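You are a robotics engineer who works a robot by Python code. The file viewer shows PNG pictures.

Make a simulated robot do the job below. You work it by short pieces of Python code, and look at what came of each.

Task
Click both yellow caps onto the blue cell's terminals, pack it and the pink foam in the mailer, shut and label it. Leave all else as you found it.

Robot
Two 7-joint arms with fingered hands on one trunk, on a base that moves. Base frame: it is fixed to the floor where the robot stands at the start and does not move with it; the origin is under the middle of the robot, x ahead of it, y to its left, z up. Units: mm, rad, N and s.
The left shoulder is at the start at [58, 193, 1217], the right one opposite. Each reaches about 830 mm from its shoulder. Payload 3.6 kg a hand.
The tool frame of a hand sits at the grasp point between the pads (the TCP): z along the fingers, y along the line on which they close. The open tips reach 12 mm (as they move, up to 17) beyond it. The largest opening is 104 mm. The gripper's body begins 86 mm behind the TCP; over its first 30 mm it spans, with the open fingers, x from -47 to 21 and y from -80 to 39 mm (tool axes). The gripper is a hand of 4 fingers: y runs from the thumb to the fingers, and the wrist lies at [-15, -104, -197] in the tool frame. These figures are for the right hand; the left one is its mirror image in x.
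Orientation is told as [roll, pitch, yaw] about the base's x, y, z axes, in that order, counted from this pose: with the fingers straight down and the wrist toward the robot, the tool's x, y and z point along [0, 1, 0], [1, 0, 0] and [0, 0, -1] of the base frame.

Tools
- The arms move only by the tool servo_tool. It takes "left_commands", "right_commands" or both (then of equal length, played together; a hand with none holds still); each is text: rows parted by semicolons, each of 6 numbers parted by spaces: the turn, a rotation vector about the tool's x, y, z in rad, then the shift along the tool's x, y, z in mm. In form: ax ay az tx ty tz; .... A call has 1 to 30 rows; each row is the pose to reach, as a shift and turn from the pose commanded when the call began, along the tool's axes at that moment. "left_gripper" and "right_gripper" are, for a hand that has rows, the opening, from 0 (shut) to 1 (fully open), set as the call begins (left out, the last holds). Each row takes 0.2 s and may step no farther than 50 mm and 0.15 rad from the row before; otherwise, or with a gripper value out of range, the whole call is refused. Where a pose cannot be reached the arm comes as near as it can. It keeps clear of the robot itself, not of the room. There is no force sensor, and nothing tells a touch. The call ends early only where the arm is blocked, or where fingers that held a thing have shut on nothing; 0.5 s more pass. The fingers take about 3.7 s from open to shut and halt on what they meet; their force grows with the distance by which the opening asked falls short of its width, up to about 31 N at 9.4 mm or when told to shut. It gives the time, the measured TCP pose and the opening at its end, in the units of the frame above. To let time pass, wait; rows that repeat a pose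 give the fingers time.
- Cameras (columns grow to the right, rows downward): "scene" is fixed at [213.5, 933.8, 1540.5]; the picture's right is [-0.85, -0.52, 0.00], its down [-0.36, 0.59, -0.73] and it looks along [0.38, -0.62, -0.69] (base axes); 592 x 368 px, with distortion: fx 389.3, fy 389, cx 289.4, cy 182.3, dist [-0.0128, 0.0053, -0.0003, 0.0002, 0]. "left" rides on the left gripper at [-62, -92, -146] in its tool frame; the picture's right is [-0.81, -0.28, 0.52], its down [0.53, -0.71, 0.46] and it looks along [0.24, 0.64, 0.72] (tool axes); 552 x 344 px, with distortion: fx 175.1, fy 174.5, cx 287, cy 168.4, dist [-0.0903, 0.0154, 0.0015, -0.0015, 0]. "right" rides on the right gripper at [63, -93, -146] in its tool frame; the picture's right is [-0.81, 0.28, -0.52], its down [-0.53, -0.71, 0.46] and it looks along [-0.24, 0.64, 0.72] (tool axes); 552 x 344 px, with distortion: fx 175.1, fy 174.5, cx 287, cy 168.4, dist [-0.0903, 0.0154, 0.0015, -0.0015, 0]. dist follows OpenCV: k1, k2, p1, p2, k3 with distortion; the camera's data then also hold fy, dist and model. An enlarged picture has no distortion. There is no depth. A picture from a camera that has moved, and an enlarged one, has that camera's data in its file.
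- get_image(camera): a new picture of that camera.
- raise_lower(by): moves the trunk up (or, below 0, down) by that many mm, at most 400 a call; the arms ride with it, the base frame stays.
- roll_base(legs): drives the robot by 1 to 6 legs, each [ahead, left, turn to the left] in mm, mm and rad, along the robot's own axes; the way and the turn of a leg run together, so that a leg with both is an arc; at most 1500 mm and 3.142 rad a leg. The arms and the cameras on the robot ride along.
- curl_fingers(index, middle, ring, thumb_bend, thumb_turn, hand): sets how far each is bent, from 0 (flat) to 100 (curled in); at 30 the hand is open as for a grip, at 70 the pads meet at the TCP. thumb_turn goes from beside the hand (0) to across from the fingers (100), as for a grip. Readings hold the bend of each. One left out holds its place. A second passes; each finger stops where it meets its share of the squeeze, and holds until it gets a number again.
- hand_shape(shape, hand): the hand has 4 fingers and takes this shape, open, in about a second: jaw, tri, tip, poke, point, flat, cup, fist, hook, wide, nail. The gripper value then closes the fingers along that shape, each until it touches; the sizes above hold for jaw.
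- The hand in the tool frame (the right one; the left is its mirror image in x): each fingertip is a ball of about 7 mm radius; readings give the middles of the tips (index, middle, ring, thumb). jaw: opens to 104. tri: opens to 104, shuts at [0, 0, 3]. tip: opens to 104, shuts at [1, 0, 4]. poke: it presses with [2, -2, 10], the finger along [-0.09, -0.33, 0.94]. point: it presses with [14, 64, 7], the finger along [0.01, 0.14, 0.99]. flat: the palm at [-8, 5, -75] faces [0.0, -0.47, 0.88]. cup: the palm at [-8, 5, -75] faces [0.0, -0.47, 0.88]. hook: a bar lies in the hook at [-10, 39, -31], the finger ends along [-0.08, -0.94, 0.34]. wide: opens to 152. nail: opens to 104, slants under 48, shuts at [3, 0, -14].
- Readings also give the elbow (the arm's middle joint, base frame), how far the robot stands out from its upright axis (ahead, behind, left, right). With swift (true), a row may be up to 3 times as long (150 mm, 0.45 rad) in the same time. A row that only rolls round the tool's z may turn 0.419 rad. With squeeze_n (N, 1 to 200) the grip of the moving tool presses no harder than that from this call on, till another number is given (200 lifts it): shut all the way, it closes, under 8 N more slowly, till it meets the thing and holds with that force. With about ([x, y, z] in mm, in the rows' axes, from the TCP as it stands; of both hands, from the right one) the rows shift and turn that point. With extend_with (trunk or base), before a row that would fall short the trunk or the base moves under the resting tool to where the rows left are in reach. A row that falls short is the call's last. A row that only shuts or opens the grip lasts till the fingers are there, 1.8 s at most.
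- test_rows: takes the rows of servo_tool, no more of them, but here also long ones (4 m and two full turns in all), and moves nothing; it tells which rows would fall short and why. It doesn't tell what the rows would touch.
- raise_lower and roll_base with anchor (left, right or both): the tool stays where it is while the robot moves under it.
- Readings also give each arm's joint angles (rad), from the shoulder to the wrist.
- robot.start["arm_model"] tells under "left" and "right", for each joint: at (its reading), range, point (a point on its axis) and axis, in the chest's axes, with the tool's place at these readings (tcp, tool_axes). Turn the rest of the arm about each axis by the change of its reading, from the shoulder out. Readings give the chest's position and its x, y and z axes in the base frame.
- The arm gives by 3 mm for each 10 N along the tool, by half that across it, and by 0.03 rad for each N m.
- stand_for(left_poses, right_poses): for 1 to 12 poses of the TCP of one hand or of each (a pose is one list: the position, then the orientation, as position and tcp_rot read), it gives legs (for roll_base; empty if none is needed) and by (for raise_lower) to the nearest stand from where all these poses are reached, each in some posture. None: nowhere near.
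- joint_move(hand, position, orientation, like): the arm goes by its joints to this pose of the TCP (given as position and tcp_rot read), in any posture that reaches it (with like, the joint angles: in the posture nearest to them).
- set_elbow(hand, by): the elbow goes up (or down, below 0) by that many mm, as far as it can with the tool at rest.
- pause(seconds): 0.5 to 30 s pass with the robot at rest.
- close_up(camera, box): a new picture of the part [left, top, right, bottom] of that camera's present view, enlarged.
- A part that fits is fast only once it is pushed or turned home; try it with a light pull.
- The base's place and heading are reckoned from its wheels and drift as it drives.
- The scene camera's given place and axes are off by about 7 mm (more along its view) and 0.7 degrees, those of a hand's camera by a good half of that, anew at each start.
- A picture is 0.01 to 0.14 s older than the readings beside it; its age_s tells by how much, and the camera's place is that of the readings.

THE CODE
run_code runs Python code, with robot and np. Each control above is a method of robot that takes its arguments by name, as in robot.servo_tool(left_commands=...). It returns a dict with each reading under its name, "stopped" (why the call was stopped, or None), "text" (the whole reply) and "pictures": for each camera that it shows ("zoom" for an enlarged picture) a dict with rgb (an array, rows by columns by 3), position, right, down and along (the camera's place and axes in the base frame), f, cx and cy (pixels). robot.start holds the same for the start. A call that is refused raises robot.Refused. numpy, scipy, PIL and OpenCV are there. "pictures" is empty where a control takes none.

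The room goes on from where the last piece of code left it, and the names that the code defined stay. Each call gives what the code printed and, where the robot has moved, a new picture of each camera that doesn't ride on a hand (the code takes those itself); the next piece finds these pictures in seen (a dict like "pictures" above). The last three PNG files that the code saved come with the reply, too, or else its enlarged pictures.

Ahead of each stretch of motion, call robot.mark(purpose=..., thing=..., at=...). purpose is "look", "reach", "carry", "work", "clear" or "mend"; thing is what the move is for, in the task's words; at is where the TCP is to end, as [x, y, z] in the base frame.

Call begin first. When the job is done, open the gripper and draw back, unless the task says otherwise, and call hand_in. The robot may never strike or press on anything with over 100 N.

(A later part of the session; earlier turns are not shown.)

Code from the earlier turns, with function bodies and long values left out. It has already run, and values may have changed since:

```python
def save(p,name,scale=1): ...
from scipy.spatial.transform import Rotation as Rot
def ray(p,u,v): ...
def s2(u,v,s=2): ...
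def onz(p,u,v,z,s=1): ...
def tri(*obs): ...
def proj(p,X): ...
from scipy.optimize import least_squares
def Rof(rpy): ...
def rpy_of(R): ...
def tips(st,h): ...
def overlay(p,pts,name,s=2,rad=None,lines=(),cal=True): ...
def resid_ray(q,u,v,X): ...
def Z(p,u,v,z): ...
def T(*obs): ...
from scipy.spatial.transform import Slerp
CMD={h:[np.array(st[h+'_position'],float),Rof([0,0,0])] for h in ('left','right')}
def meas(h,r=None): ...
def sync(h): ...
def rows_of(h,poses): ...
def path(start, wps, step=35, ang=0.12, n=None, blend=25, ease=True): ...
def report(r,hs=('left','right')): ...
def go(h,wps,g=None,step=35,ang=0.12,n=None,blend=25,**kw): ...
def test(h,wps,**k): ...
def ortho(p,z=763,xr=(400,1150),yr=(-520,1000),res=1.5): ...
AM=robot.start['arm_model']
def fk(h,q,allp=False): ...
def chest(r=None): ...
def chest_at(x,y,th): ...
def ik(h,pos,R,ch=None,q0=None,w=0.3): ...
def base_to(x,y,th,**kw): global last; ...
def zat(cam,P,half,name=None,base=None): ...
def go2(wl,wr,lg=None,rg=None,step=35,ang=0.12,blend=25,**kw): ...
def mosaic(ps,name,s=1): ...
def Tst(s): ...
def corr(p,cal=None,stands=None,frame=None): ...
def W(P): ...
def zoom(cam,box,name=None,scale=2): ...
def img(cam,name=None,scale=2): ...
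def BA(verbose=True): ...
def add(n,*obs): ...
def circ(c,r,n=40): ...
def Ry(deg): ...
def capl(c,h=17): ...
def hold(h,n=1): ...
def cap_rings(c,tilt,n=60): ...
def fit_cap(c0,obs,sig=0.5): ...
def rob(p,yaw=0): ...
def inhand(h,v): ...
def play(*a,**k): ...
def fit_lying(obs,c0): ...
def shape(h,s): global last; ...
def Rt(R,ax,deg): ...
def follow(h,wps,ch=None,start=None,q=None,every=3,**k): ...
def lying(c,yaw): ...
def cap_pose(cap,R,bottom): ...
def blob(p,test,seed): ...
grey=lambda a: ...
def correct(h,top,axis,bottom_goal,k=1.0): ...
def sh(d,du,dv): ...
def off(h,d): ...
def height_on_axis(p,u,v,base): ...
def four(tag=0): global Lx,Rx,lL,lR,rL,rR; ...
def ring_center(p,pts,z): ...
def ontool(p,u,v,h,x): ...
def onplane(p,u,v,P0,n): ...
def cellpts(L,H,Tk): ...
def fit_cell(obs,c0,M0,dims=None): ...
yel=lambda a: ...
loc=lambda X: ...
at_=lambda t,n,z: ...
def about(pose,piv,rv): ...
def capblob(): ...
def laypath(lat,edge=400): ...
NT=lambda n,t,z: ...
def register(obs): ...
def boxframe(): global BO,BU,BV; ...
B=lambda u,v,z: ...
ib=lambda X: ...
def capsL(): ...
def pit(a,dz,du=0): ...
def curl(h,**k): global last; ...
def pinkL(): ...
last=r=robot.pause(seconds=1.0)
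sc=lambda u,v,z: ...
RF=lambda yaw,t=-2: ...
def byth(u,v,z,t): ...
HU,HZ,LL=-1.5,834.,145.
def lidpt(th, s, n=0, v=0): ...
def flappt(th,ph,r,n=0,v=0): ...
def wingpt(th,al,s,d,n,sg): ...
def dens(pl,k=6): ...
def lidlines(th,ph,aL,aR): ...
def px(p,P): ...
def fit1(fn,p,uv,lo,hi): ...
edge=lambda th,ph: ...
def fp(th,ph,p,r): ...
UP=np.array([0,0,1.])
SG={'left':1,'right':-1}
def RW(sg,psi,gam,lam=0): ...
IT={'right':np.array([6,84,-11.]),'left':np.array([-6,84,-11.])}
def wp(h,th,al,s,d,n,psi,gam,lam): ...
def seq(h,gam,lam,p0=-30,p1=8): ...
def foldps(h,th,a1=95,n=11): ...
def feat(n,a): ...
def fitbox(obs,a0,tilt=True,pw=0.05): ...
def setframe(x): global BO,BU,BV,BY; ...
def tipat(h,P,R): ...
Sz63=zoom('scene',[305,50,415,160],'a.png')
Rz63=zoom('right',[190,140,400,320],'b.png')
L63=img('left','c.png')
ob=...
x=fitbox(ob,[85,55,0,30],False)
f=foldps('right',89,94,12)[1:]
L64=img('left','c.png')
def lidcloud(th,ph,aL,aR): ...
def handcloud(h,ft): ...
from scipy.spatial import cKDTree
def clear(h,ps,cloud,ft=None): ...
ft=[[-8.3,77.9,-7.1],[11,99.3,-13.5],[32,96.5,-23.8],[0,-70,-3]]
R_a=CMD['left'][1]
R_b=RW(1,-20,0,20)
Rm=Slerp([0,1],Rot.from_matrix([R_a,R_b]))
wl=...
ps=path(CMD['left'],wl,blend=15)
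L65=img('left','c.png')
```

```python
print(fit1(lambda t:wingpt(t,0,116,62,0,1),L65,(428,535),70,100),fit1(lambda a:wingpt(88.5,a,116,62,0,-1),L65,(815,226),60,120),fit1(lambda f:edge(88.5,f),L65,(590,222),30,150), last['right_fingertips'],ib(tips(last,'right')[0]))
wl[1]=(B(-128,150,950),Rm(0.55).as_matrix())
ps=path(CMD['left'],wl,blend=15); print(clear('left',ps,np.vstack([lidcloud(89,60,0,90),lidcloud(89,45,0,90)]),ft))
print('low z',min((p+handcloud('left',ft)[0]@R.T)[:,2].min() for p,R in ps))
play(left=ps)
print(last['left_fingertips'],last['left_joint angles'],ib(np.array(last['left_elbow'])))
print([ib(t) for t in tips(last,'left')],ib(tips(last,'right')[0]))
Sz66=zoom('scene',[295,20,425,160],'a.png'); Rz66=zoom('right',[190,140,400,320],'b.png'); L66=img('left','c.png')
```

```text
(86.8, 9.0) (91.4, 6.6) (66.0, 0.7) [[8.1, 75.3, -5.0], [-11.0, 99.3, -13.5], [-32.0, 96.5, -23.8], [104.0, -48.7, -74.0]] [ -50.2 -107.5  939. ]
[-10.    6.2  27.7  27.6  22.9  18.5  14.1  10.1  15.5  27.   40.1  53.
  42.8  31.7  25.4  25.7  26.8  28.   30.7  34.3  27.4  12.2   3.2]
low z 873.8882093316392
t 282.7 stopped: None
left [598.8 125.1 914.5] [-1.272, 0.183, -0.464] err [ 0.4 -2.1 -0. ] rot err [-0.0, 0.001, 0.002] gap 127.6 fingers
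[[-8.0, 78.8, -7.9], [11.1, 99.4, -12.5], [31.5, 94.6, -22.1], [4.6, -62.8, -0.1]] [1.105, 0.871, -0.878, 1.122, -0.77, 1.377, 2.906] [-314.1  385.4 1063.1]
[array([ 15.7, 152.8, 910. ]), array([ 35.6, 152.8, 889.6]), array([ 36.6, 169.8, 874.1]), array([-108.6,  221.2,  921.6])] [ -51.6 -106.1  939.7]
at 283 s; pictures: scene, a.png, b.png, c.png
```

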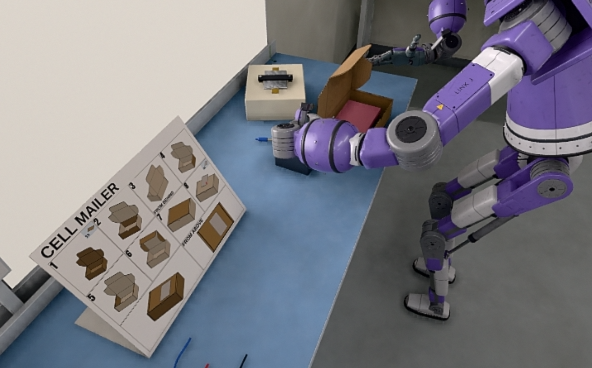

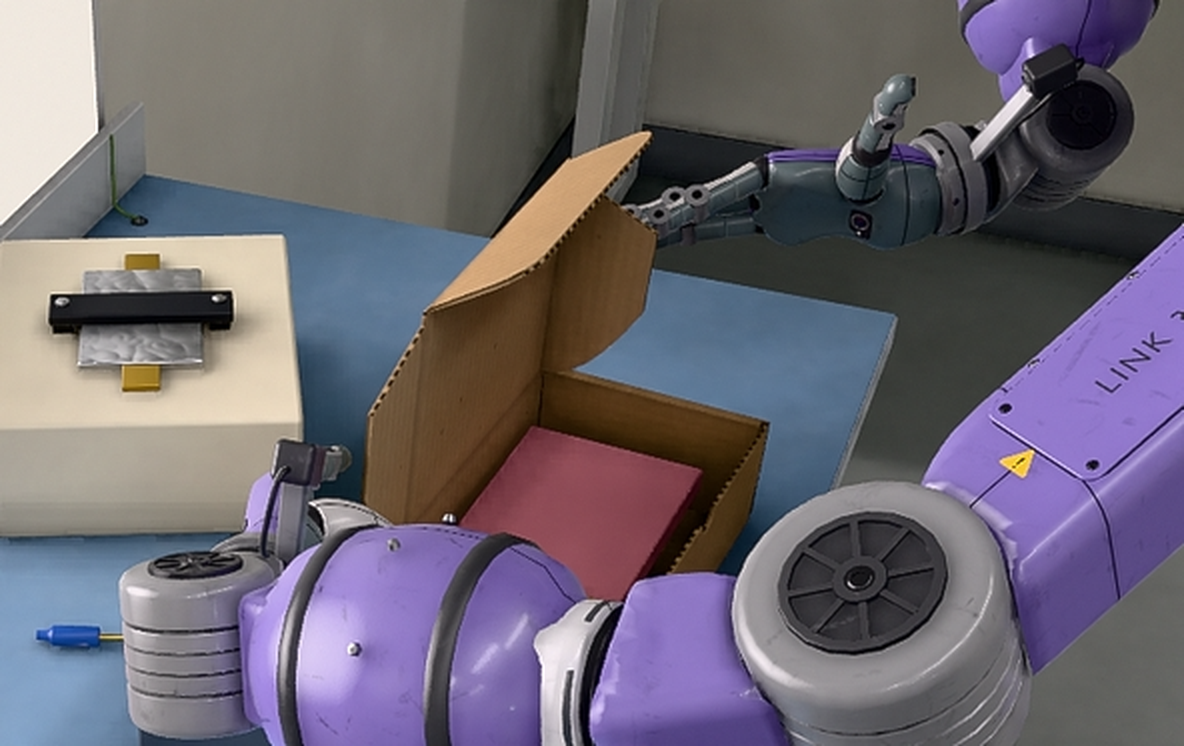

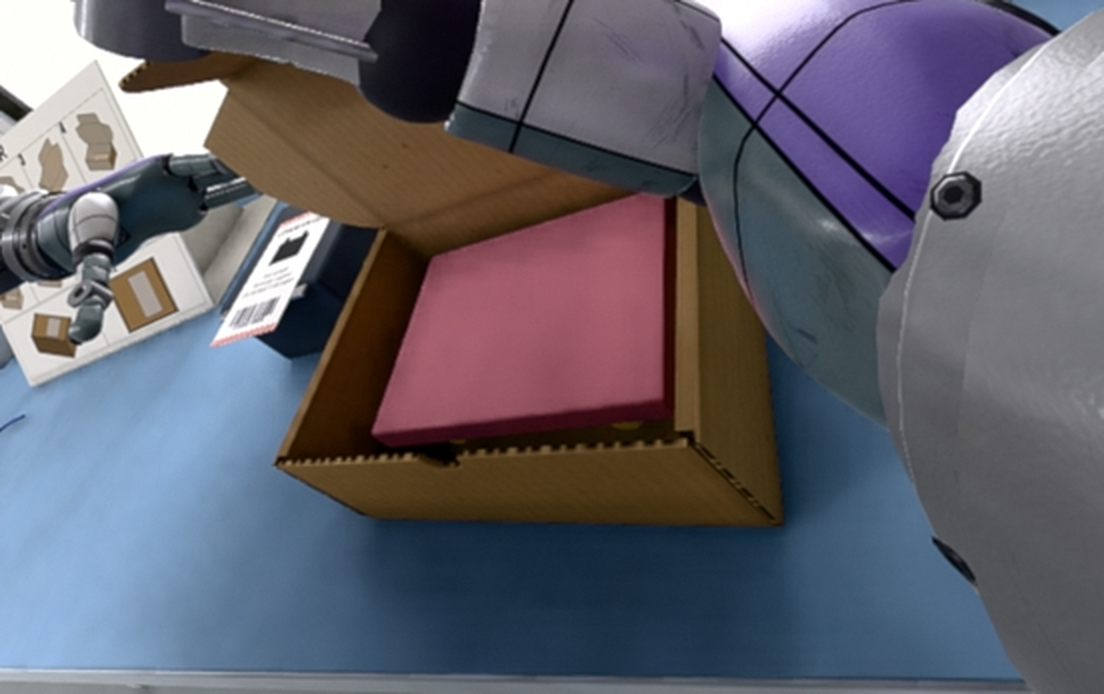

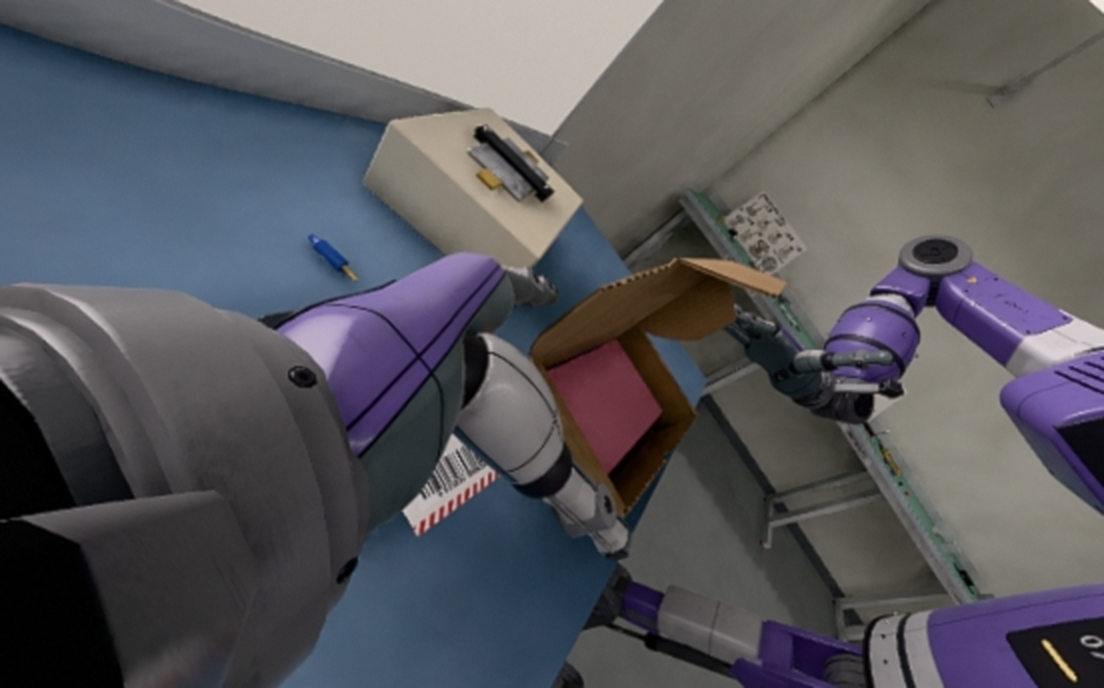

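```python
ob=[('FLt',Rz66,276,464),('FRb',Rz66,782,526),('FRt',Rz66,697,438),('wL',Rz66,205,146),('wL',Sz66,369,415),('wR',Sz66,657,233),('wR2',Sz66,645,310),('cL',Sz66,424,315),('edge',Sz66,590,208),('FRt',Sz66,770,423)]
x=fitbox(ob,[88,55,0,92],False); print(last['right_fingertips'][0])
IT['left']=np.array(last['left_fingertips'][0])
def lf(a,th=88): return wp('left',th,a,np.interp(a,[0,45,92],[76,76,106]),53-6*a/95,8.5,-32+40*a/95,0,20)
robot.mark(purpose='work',thing="mailer's left lid wing",at=lf(95)[0].tolist())
play(left=[lf(a) for a in np.linspace(0,45,6)])
print([ib(t) for t in tips(last,'left')],ib(tips(last,'right')[0]))
Sz67=zoom('scene',[295,20,425,160],'a.png'); Rz67=zoom('right',[190,140,400,320],'b.png'); Lz67=zoom('left',[230,100,420,240],'c.png')
```

```text
shift [ 0.2  0.4 -0. ] rot [-0.   0.  -0.1] th,ph,aL,aR [88.  56.5 -0.2 92.7] res [2.2 0.8 0.7 2.8 0.3 1.4 1.3 1.8 0.  1.5]
[8.9, 74.0, -5.2]
t 284.4 stopped: None
left [544.2  90.4 904.5] [-1.23, 0.081, -0.139] err [-0.   1.1 -0.4] rot err [0.001, 0.004, 0.01] gap 132.0 fingers
[array([-28.2, 147. , 910. ]), array([-12.4, 152.5, 890.2]), array([-15.2, 169.3, 874.6]), array([-173.4,  171.7,  905.3])] [ -52.7 -104.8  937.6]
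at 285 s; pictures: scene, a.png, b.png, c.png
```

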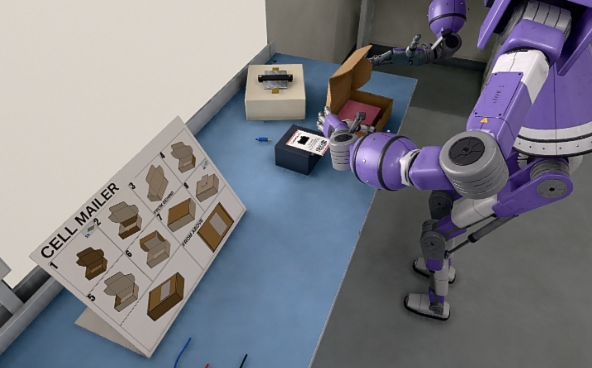

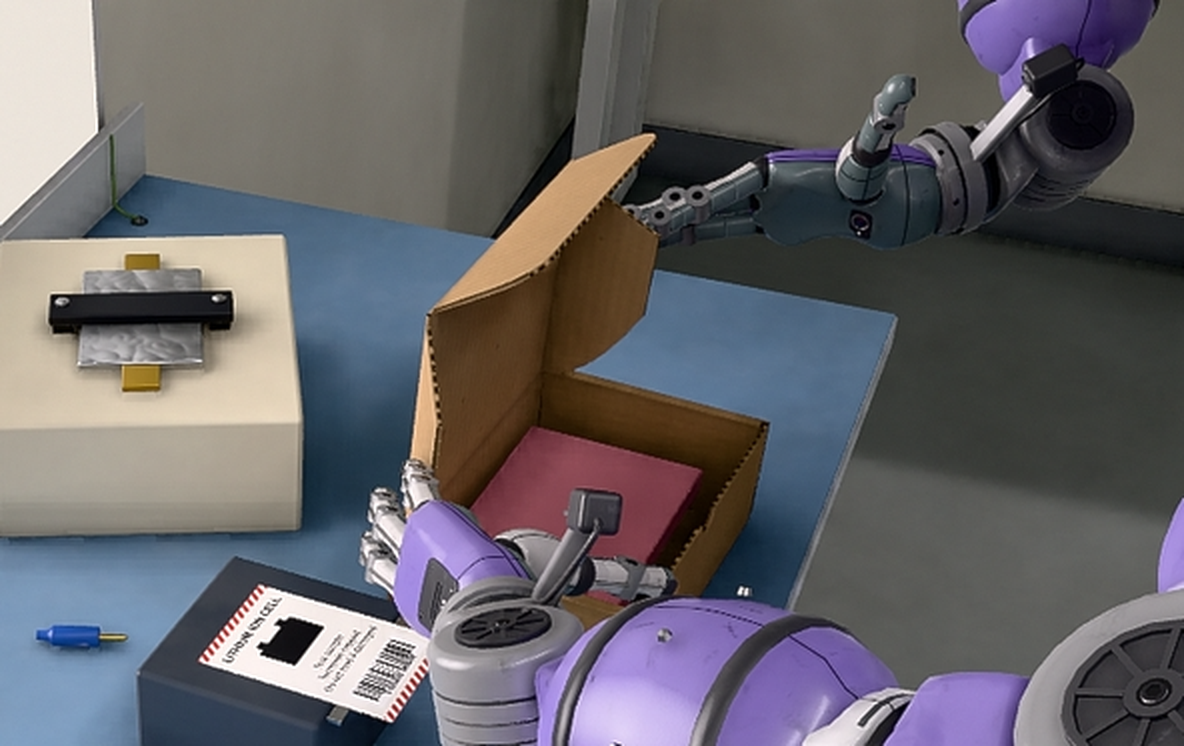

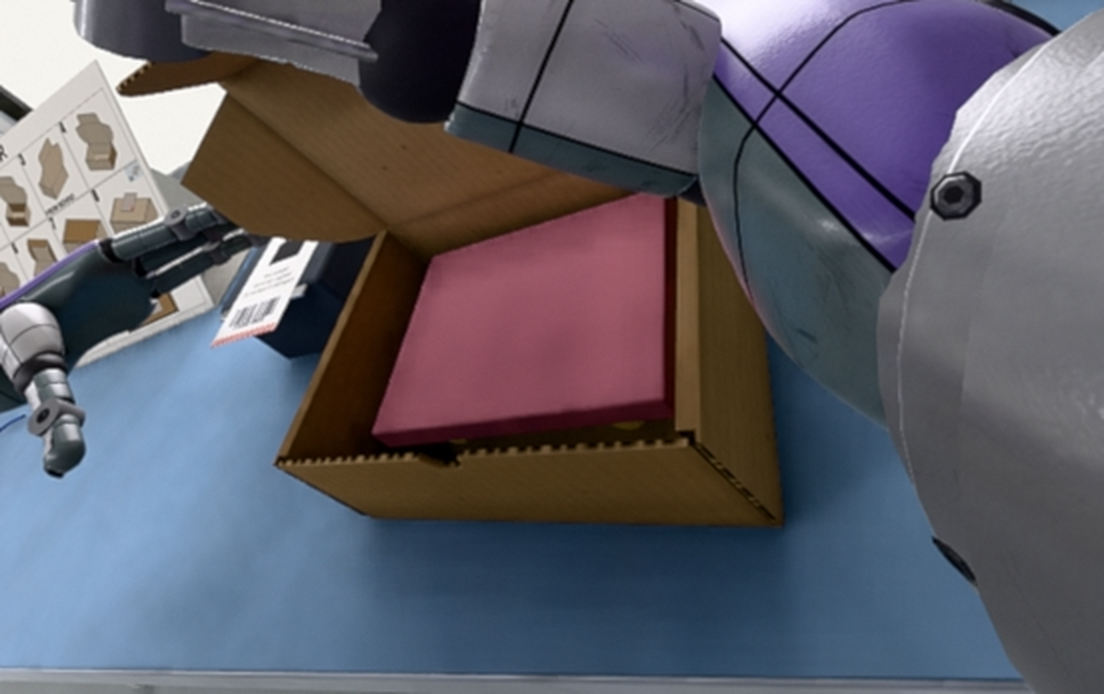

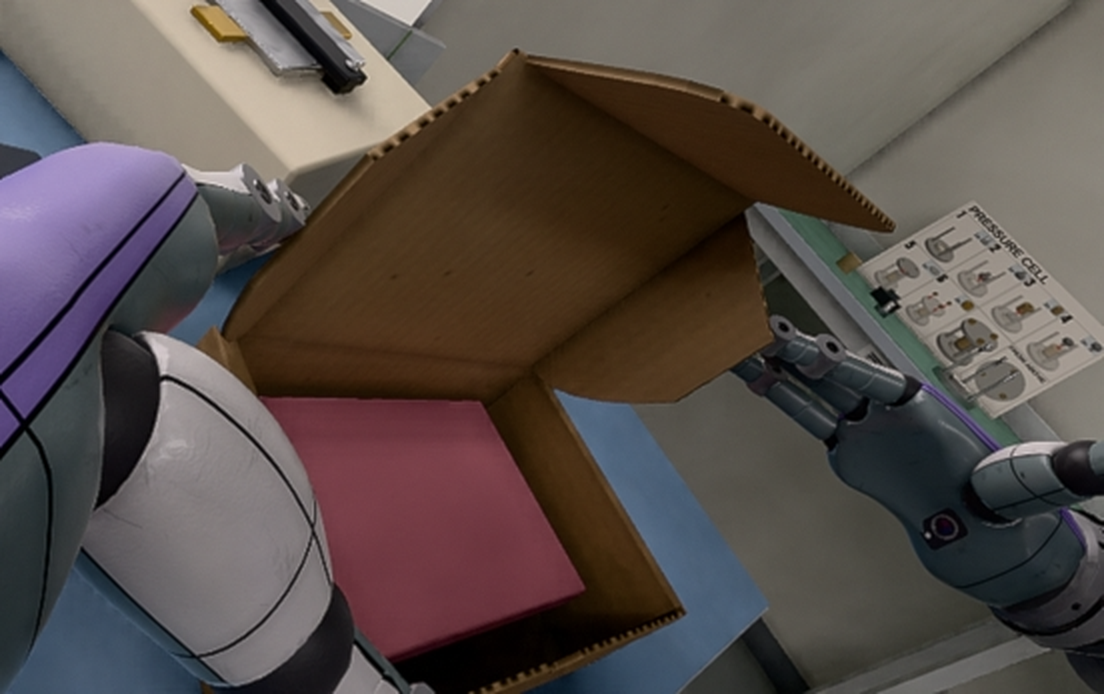

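```python
play(left=[lf(a,87.5) for a in np.linspace(52,97,7)])
print(last['left_fingertips'][0],last['right_fingertips'][0]); print([ib(t) for t in tips(last,'left')],[ib(t) for t in tips(last,'right')])
Sz68=zoom('scene',[295,20,425,160],'a.png'); Rz68=zoom('right',[190,140,400,320],'b.png'); L68=img('left','c.png')
```

```text
t 286.6 stopped: None
left [528.8  21.4 923.6] [-1.229, -0.051, 0.216] err [-1.7  0.1  0.1] rot err [-0.004, 0.001, 0.005] gap 128.6 fingers
[-8.1, 80.0, -8.9] [7.9, 74.0, -4.2]
[array([-54.4, 107. , 938.3]), array([-35.8, 119.8, 922.4]), array([-42.2, 134.9, 906.2]), array([-194. ,   81.7,  916.1])] [array([ -51.4, -105.4,  938.6]), array([ -27.6, -123.7,  925.1]), array([ -31.8, -140.2,  908.8]), array([-183.5, -122.3, 1048.5])]
at 287 s; pictures: scene, a.png, b.png, c.png
```

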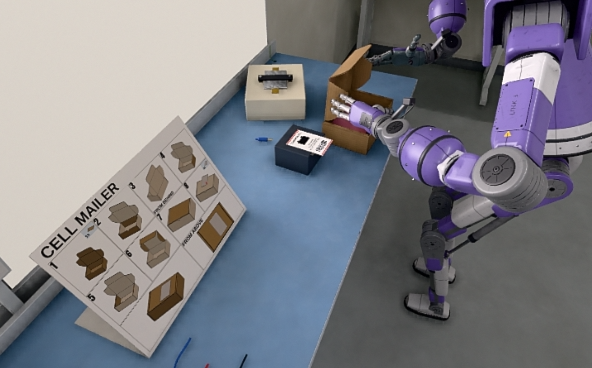

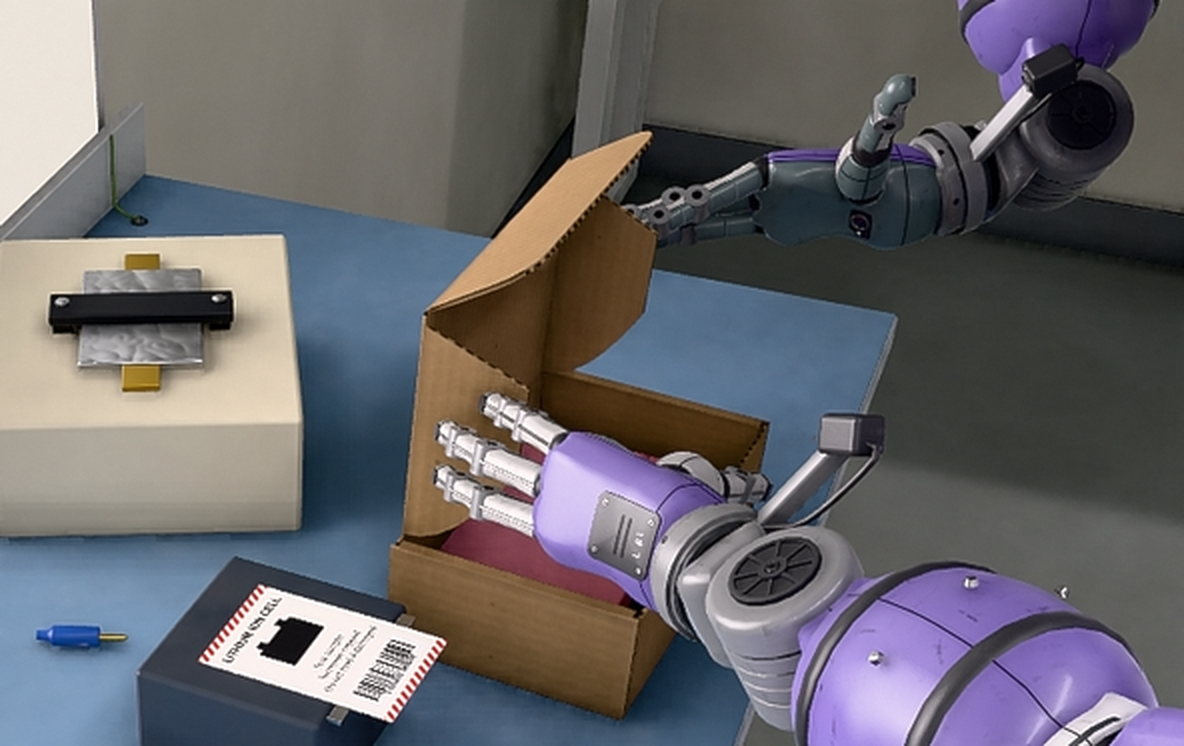

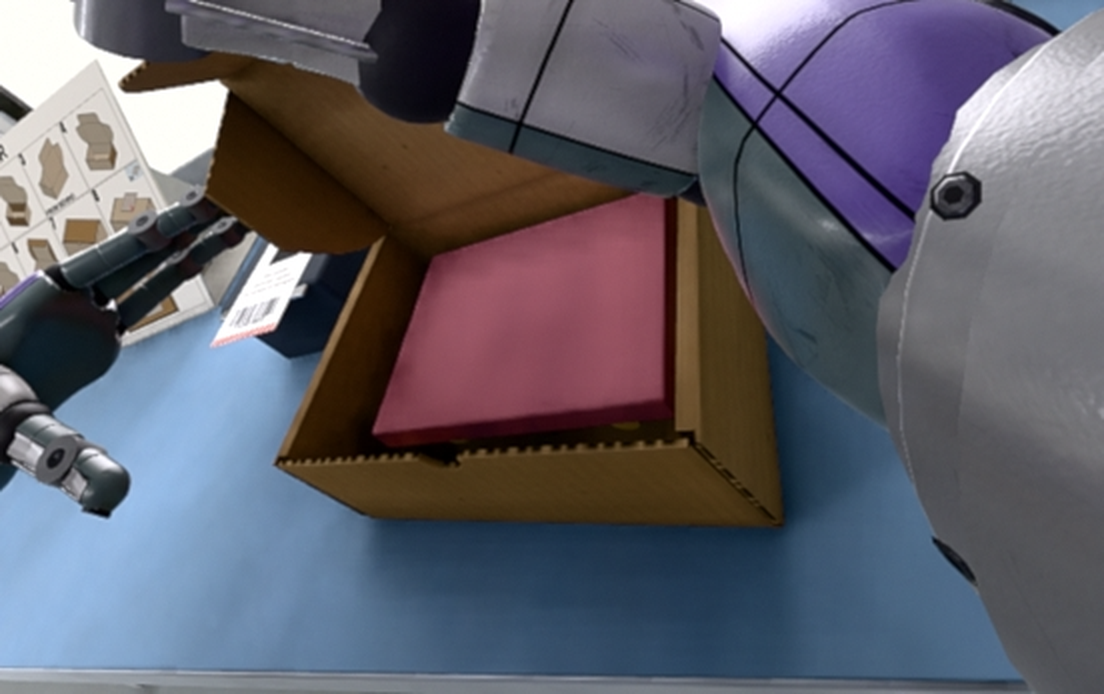

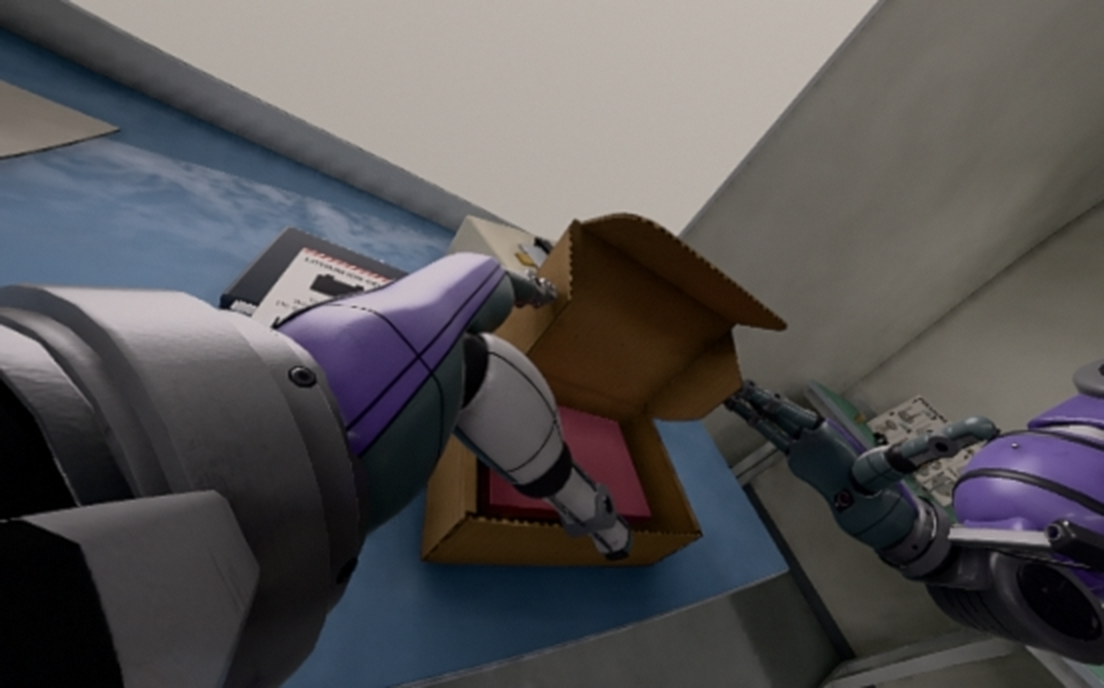

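```python
ob=[('FLt',Rz68,276,464),('FRb',Rz68,782,526),('FRt',Rz68,697,438),('wL',Rz68,205,194),('wL2',Rz68,281,251),('wL',Sz68,528,391),('wR',Sz68,657,233),('wR2',Sz68,644,310),('cL',Sz68,424,315),('edge',Sz68,590,208),('FRt',Sz68,770,423),('wL',L68,570,292),('FLt',L68,465,513),('FRt',L68,702,537)]
x=fitbox(ob,[88,55,92,92],False)
assert 90<x[8]<100 and 90<x[9]<100
TH=float(x[6])
def swing(h,dth,n,dv=0):
    t=tips(last,h)[0]; H=lidpt(90,0); out=[]
    for k in np.linspace(0,1,n+1)[1:]:
        Q=Rot.from_rotvec(-BV*np.radians(dth*k)).as_matrix(); out.append((CMD[h][0]+H+Q@(t-H)-t+dv*k*BV,CMD[h][1]))
    return out
pl,pr=swing('left',TH-54,9),swing('right',TH-54,9); print(ib(pl[-1][0]),ib(pr[-1][0]))
r=robot.test_rows(left_commands=rows_of('left',swing('left',TH-33,15)),right_commands=rows_of('right',swing('right',TH-33,15))); print(r['text'])
assert r['text'].startswith('every row')
robot.mark(purpose='work',thing="mailer's lid",at=swing('left',TH-35,1)[-1][0].tolist())
play(left=pl,right=pr)
print([ib(t) for t in tips(last,'left')],[ib(t) for t in tips(last,'right')])
Sz69=zoom('scene',[305,40,425,160],'a.png'); R69=img('right','b.png'); L69=img('left','c.png')
```

```text
shift [-0.2  0.8 -0. ] rot [-0.  -0.  -0.3] th,ph,aL,aR [88.2 56.9 91.8 93.4] res [2.5 1.6 2.  2.3 0.8 1.3 1.1 1.5 1.9 0.  0.6 2.8 0.4 5.3]
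[-179.8   89.2  875.7] [-175.3  -94.4  879.3]
right hand would fall short: row 4, 5, 6, 7, 8, 9, 10, 11, 12, 13, 14, 15 (row 4: joint 1, 2 at its end (1 is at the shoulder); short by 5.0 mm and 0.0 rad; another posture of the arm reaches the last pose; with extend_with the robot looks for a place from which the rows are in reach)
left fingertips at the last pose, as now bent (base frame): [[543.0, 39.0, 849.0], [562.0, 53.0, 834.0], [554.0, 68.0, 817.0], [405.0, 5.0, 827.0]]
right fingertips at the last pose, as now bent (base frame): [[557.0, -171.0, 852.0], [582.0, -187.0, 838.0], [579.0, -205.0, 822.0], [426.0, -197.0, 961.0]]
Traceback (most recent call last):
  File "code147", line 12, in <module>
    assert r['text'].startswith('every row')
           ~~~~~~~~~~~~~~~~~~~~^^^^^^^^^^^^^
AssertionError
at 287 s; pictures: scene
```

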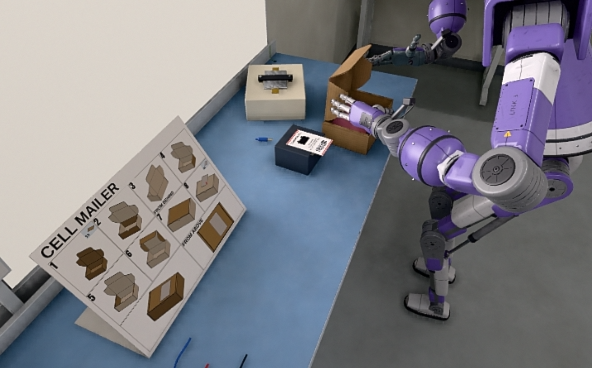

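```python
def ik_el(h,pos,R,q0,ez):
    c,C=chest(); pt=C.T@(np.array(pos)-c); Rq_=C.T@R; rg=np.array(AM[h]['range']); q0=np.clip(q0,rg[:,0]+.005,rg[:,1]-.005)
    def f(q):
        p,Rq,pts=fk(h,q,True); return np.concatenate([p-pt,200*Rot.from_matrix(Rq.T@Rq_).as_rotvec(),0.2*(q-q0),[0.2*((C@pts[3]+c)[2]-ez)]])
    s=least_squares(f,q0,bounds=(rg[:,0],rg[:,1])); pts=fk(h,s.x,True)[2]
    return s.x,np.linalg.norm(s.fun[:6]),[C@p+c for p in pts]
print(last['right_joint angles'],ib(np.array(last['right_elbow'])),last['left_joint angles'],ib(np.array(last['left_elbow'])))
q=np.array(last['right_joint angles'])
for ez in range(1180,940,-20):
    q,e,pts=ik_el('right',*meas('right'),q,ez)
    q2=q; w=0
    for P,R in swing('right',TH-33,10): q2,e2,_=ik('right',P,R,q0=q2); w=max(w,e2)
    print(ez,q.round(2).tolist(),round(e,1),ib(pts[3]),'end',q2.round(2).tolist(),round(w,1))
```

```text
[-1.161, 2.274, 0.337, 2.334, 2.028, 1.192, 0.466] [-180.9 -447.7 1191.8] [0.134, 1.108, -0.454, 2.182, -0.374, 0.063, 2.424] [-488.5  417.5 1063.9]
1180 [-1.15, 2.27, 0.33, 2.34, 2.03, 1.19, 0.47] 0.0 [-181.2 -448.1 1190.3] end [-1.15, 2.57, 0.06, 2.29, 2.05, 1.35, 0.6] 54.9
1160 [-1.15, 2.27, 0.33, 2.34, 2.03, 1.19, 0.47] 0.1 [-181.  -447.9 1190.3] end [-1.15, 2.57, 0.06, 2.29, 2.05, 1.35, 0.6] 54.9
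1140 [-1.15, 2.27, 0.33, 2.34, 2.03, 1.19, 0.47] 0.2 [-180.9 -447.8 1190.3] end [-1.15, 2.57, 0.06, 2.29, 2.05, 1.35, 0.6] 54.9
1120 [-1.15, 2.27, 0.33, 2.34, 2.03, 1.19, 0.47] 0.2 [-180.7 -447.6 1190.3] end [-1.15, 2.57, 0.06, 2.29, 2.05, 1.35, 0.6] 54.9
1100 [-1.15, 2.27, 0.33, 2.33, 2.03, 1.19, 0.47] 0.3 [-180.6 -447.4 1190.3] end [-1.15, 2.57, 0.06, 2.29, 2.05, 1.35, 0.6] 54.9
1080 [-1.15, 2.27, 0.33, 2.33, 2.03, 1.19, 0.47] 0.3 [-180.4 -447.2 1190.2] end [-1.15, 2.57, 0.06, 2.29, 2.05, 1.35, 0.6] 54.9
1060 [-1.15, 2.27, 0.33, 2.33, 2.03, 1.2, 0.47] 0.4 [-180.2 -447.1 1190.2] end [-1.15, 2.57, 0.06, 2.29, 2.05, 1.35, 0.6] 54.9
1040 [-1.15, 2.28, 0.33, 2.33, 2.03, 1.2, 0.47] 0.4 [-180.1 -446.9 1190.2] end [-1.15, 2.57, 0.06, 2.29, 2.05, 1.35, 0.6] 54.9
1020 [-1.15, 2.28, 0.33, 2.33, 2.03, 1.2, 0.47] 0.5 [-179.9 -446.7 1190.2] end [-1.15, 2.57, 0.06, 2.29, 2.05, 1.35, 0.6] 54.9
1000 [-1.15, 2.28, 0.33, 2.33, 2.03, 1.2, 0.47] 0.6 [-179.8 -446.5 1190.2] end [-1.15, 2.57, 0.06, 2.29, 2.05, 1.35, 0.6] 54.9
980 [-1.15, 2.28, 0.33, 2.33, 2.03, 1.2, 0.47] 0.6 [-179.6 -446.4 1190.2] end [-1.15, 2.57, 0.06, 2.29, 2.05, 1.35, 0.6] 54.9
960 [-1.15, 2.28, 0.33, 2.33, 2.03, 1.2, 0.47] 0.7 [-179.5 -446.2 1190.2] end [-1.15, 2.57, 0.06, 2.29, 2.05, 1.35, 0.6] 54.9
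at 287 s; pictures: none, as the robot has not moved
```

```python
def swing(h,dth,n,dv=0,dg=0,dl=0,dp=0):
    t=tips(last,h)[0]; H=lidpt(90,0); out=[]; tc=CMD[h][0]+CMD[h][1]@np.array(last[h+'_fingertips'][0])
    for k in np.linspace(0,1,n+1)[1:]:
        Q=Rot.from_rotvec(-BV*np.radians(dth*k)).as_matrix()
        P,R=about(CMD[h],tc,np.radians(dg*k)*BV+np.radians(dl*k)*SG[h]*BU+np.radians(dp*k)*SG[h]*UP)
        out.append((P+H+Q@(t-H)-t+dv*k*BV,R))
    return out
for dg in (10,20,30,40):
  for dl in (0,10):
    for dp in (0,-8):
        ps=swing('right',TH-33,15,dg=dg,dl=dl,dp=dp); r=robot.test_rows(right_commands=rows_of('right',ps))
        q=None;w=0;qs=[]
        for P,R in ps: q,e,pts=ik('right',P,R,q0=q); w=max(w,e); qs.append(q)
        print(dg,dl,dp,r['text'][:50].split('\n')[0],'| own',round(w,1),qs[7].round(2).tolist(),q.round(2).tolist())
```

```text
10 0 0 right hand would fall short: row 6, 7, 8, 9, 10, 1 | own 33.2 [-1.15, 2.57, 0.09, 2.36, 2.08, 1.46, 0.61] [-1.15, 2.57, 0.08, 2.33, 2.1, 1.32, 0.68]
10 0 -8 right hand would fall short: row 8, 9, 10, 11, 12, | own 20.9 [-1.15, 2.57, 0.06, 2.32, 2.0, 1.44, 0.65] [-1.15, 2.57, 0.03, 2.25, 1.95, 1.28, 0.76]
10 10 0 right hand would fall short: row 8, 9, 10, 11, 12, | own 20.7 [-1.15, 2.57, 0.11, 2.4, 2.16, 1.46, 0.51] [-1.15, 2.57, 0.12, 2.39, 2.25, 1.31, 0.49]
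10 10 -8 right hand would fall short: row 13, 14, 15 (row 1 | own 5.6 [-1.15, 2.38, 0.17, 2.37, 2.03, 1.24, 0.46] [-1.15, 2.57, 0.06, 2.31, 2.09, 1.26, 0.56]
20 0 0 right hand would fall short: row 10, 11, 12, 13, 1 | own 10.6 [-1.15, 2.53, 0.12, 2.39, 2.11, 1.42, 0.63] [-1.15, 2.57, 0.1, 2.36, 2.16, 1.28, 0.77]
20 0 -8 every row is in reach | own 0.0 [-1.15, 2.27, 0.23, 2.36, 1.97, 1.09, 0.57] [-1.15, 2.47, 0.09, 2.27, 1.95, 1.14, 0.83]
20 10 0 every row is in reach | own 0.0 [-1.15, 2.34, 0.24, 2.44, 2.18, 1.2, 0.41] [-1.15, 2.52, 0.18, 2.43, 2.34, 1.23, 0.52]
20 10 -8 every row is in reach | own 0.0 [-1.09, 2.28, 0.22, 2.41, 2.09, 1.06, 0.46] [-1.08, 2.34, 0.19, 2.37, 2.17, 0.92, 0.52]
30 0 0 every row is in reach | own 0.0 [-1.13, 2.26, 0.26, 2.44, 2.14, 1.09, 0.54] [-1.13, 2.29, 0.26, 2.4, 2.23, 0.93, 0.69]
30 0 -8 every row is in reach | own 0.0 [-1.07, 2.25, 0.21, 2.4, 2.03, 0.99, 0.62] [-1.04, 2.27, 0.19, 2.32, 1.99, 0.77, 0.88]
30 10 0 every row is in reach | own 0.0 [-1.08, 2.29, 0.25, 2.48, 2.26, 1.08, 0.43] [-1.03, 2.38, 0.25, 2.48, 2.5, 0.94, 0.5]
30 10 -8 every row is in reach | own 0.0 [-1.0, 2.27, 0.19, 2.45, 2.16, 0.98, 0.51] [-0.93, 2.35, 0.16, 2.41, 2.28, 0.74, 0.64]
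40 0 0 every row is in reach | own 0.0 [-1.04, 2.25, 0.24, 2.47, 2.21, 0.99, 0.59] [-0.97, 2.28, 0.23, 2.43, 2.35, 0.72, 0.8]
40 0 -8 every row is in reach | own 0.0 [-0.97, 2.24, 0.18, 2.43, 2.1, 0.89, 0.68] [-0.91, 2.24, 0.19, 2.34, 2.03, 0.54, 1.03]
40 10 0 every row is in reach | own 2.2 [-0.98, 2.3, 0.22, 2.51, 2.34, 1.0, 0.49] [-0.83, 2.57, 0.13, 2.48, 2.53, 0.81, 0.83]
40 10 -8 every row is in reach | own 0.0 [-0.91, 2.28, 0.16, 2.48, 2.23, 0.88, 0.57] [-0.81, 2.36, 0.16, 2.4, 2.37, 0.52, 0.78]
at 287 s; pictures: scene
```

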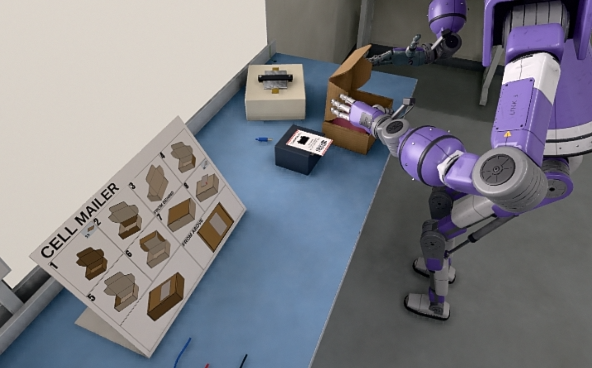

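```python
pl,pr=swing('left',TH-54,9,dv=-1.5),swing('right',TH-54,9,dg=20,dl=3)
r=robot.test_rows(left_commands=rows_of('left',pl),right_commands=rows_of('right',pr)); print(r['text'][:80])
assert r['text'].startswith('every row')
robot.mark(purpose='work',thing="mailer's lid",at=swing('left',TH-35,1)[-1][0].tolist())
play(left=pl,right=pr)
print([ib(t) for t in tips(last,'left')],[ib(t) for t in tips(last,'right')])
Sz69=zoom('scene',[305,40,425,160],'a.png'); R69=img('right','b.png'); L69=img('left','c.png')
```

```text
every row is in reach
left fingertips at the last pose, as now bent (base frame)
t 288.9 stopped: None
left [480.1  15.9 875. ] [-1.23, -0.055, 0.21] err [-1.1 -0.7 -0.7] rot err [-0.004, -0.003, -0.001] gap 129.8 fingers
right [ 497.9 -164.2  904.2] [1.132, 0.292, -0.076] err [ 0.2  0.7 -0.2] rot err [0.005, -0.003, -0.006] gap 156.1 fingers
[array([-102.4,  103.1,  892.8]), array([-85.1, 116.6, 874.6]), array([-90.8, 132. , 857.9]), array([-243. ,   79.8,  867.3])] [array([-103.3, -104.1,  893.3]), array([ -84.3, -123.7,  871.6]), array([ -93.7, -140.8,  858.4]), array([-188.9, -115.5, 1040.4])]
at 289 s; pictures: scene, a.png, b.png, c.png
```

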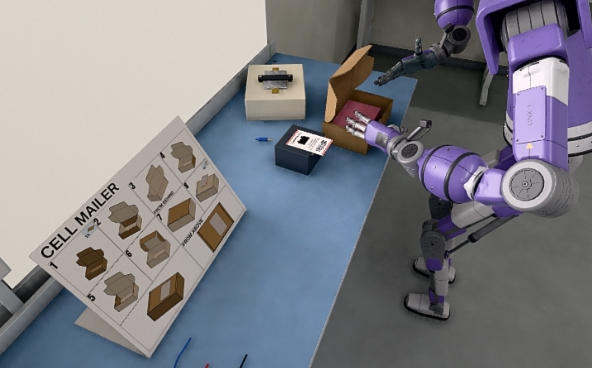

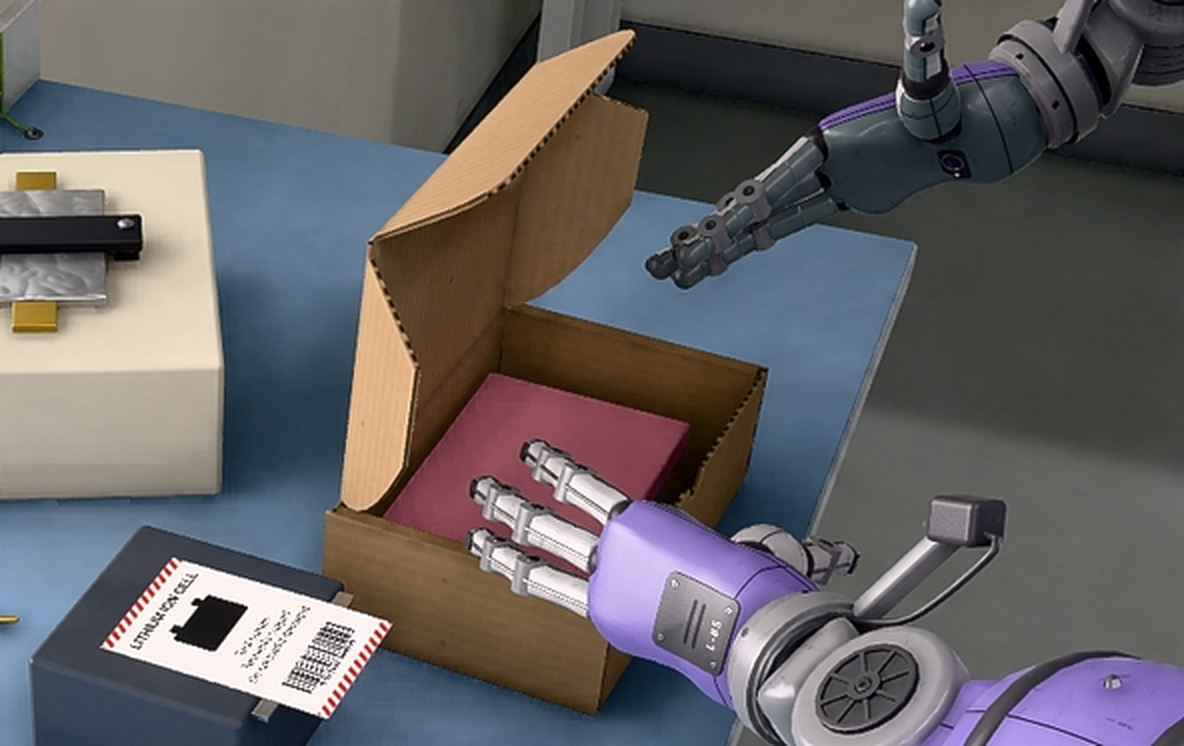

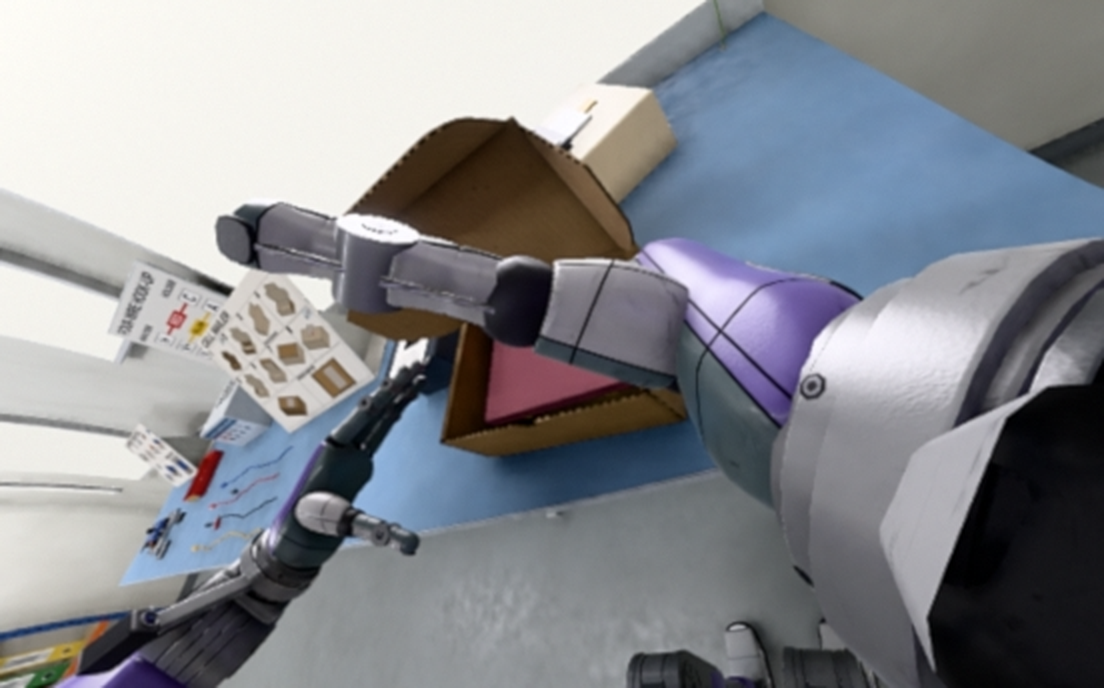

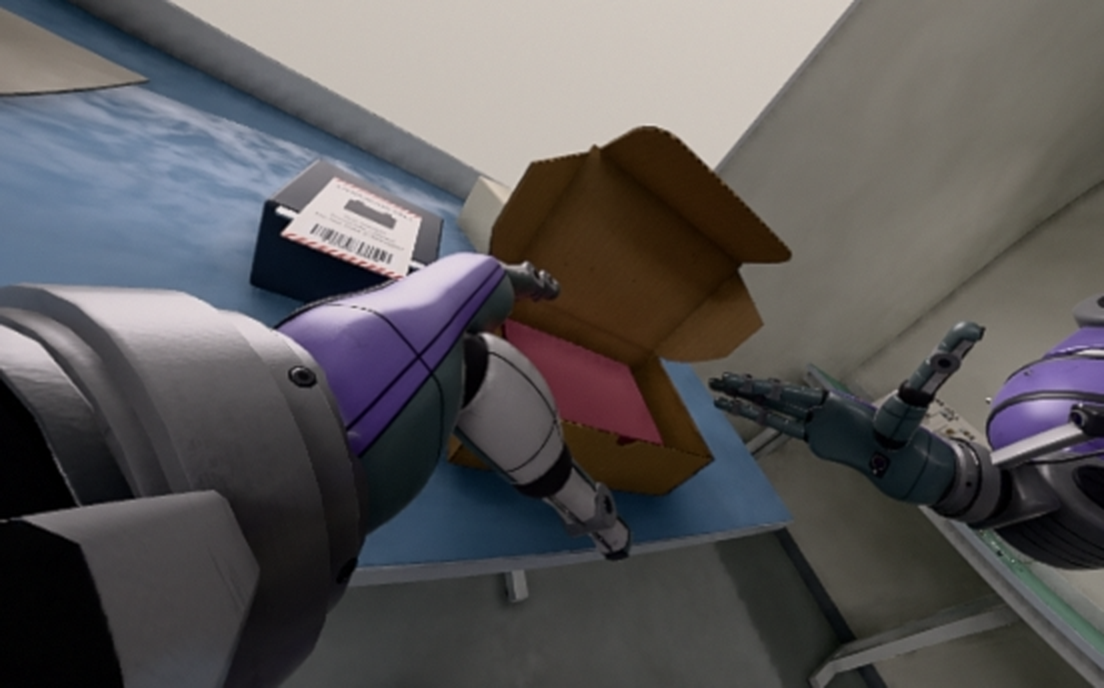

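```python
ob=[('FLt',R69,441,441),('wL',R69,347,318),('wL',Sz69,416,366),('wL2',Sz69,405,468),('wR',Sz69,648,111),('wR2',Sz69,634,200),('cL',Sz69,368,245),('edge',Sz69,572,108),('FRt',Sz69,768,369),('BLt',Sz69,326,511),('FLb',Sz69,596,717),('wL',L69,531,162),('FRt',L69,713,460),('wR',L69,763,322),('cL',L69,596,146),('cR',R69,513,118),('edge',L69,735,190)]
x=fitbox(ob,[85,55,52,60],False)
Sz70=zoom('scene',[325,95,365,135],'a.png'); Lz70=zoom('left',[300,150,372,195],'b.png')
```

```text
shift [-0.4  0.7 -0. ] rot [-0.   0.  -0.4] th,ph,aL,aR [87.3 55.8 47.6 54.3] res [2.6 2.  1.1 1.5 0.3 2.9 2.2 0.3 0.2 0.4 0.9 3.3 3.1 4.1 3.4 3.  0.2]
at 289 s; pictures: a.png, b.png
```

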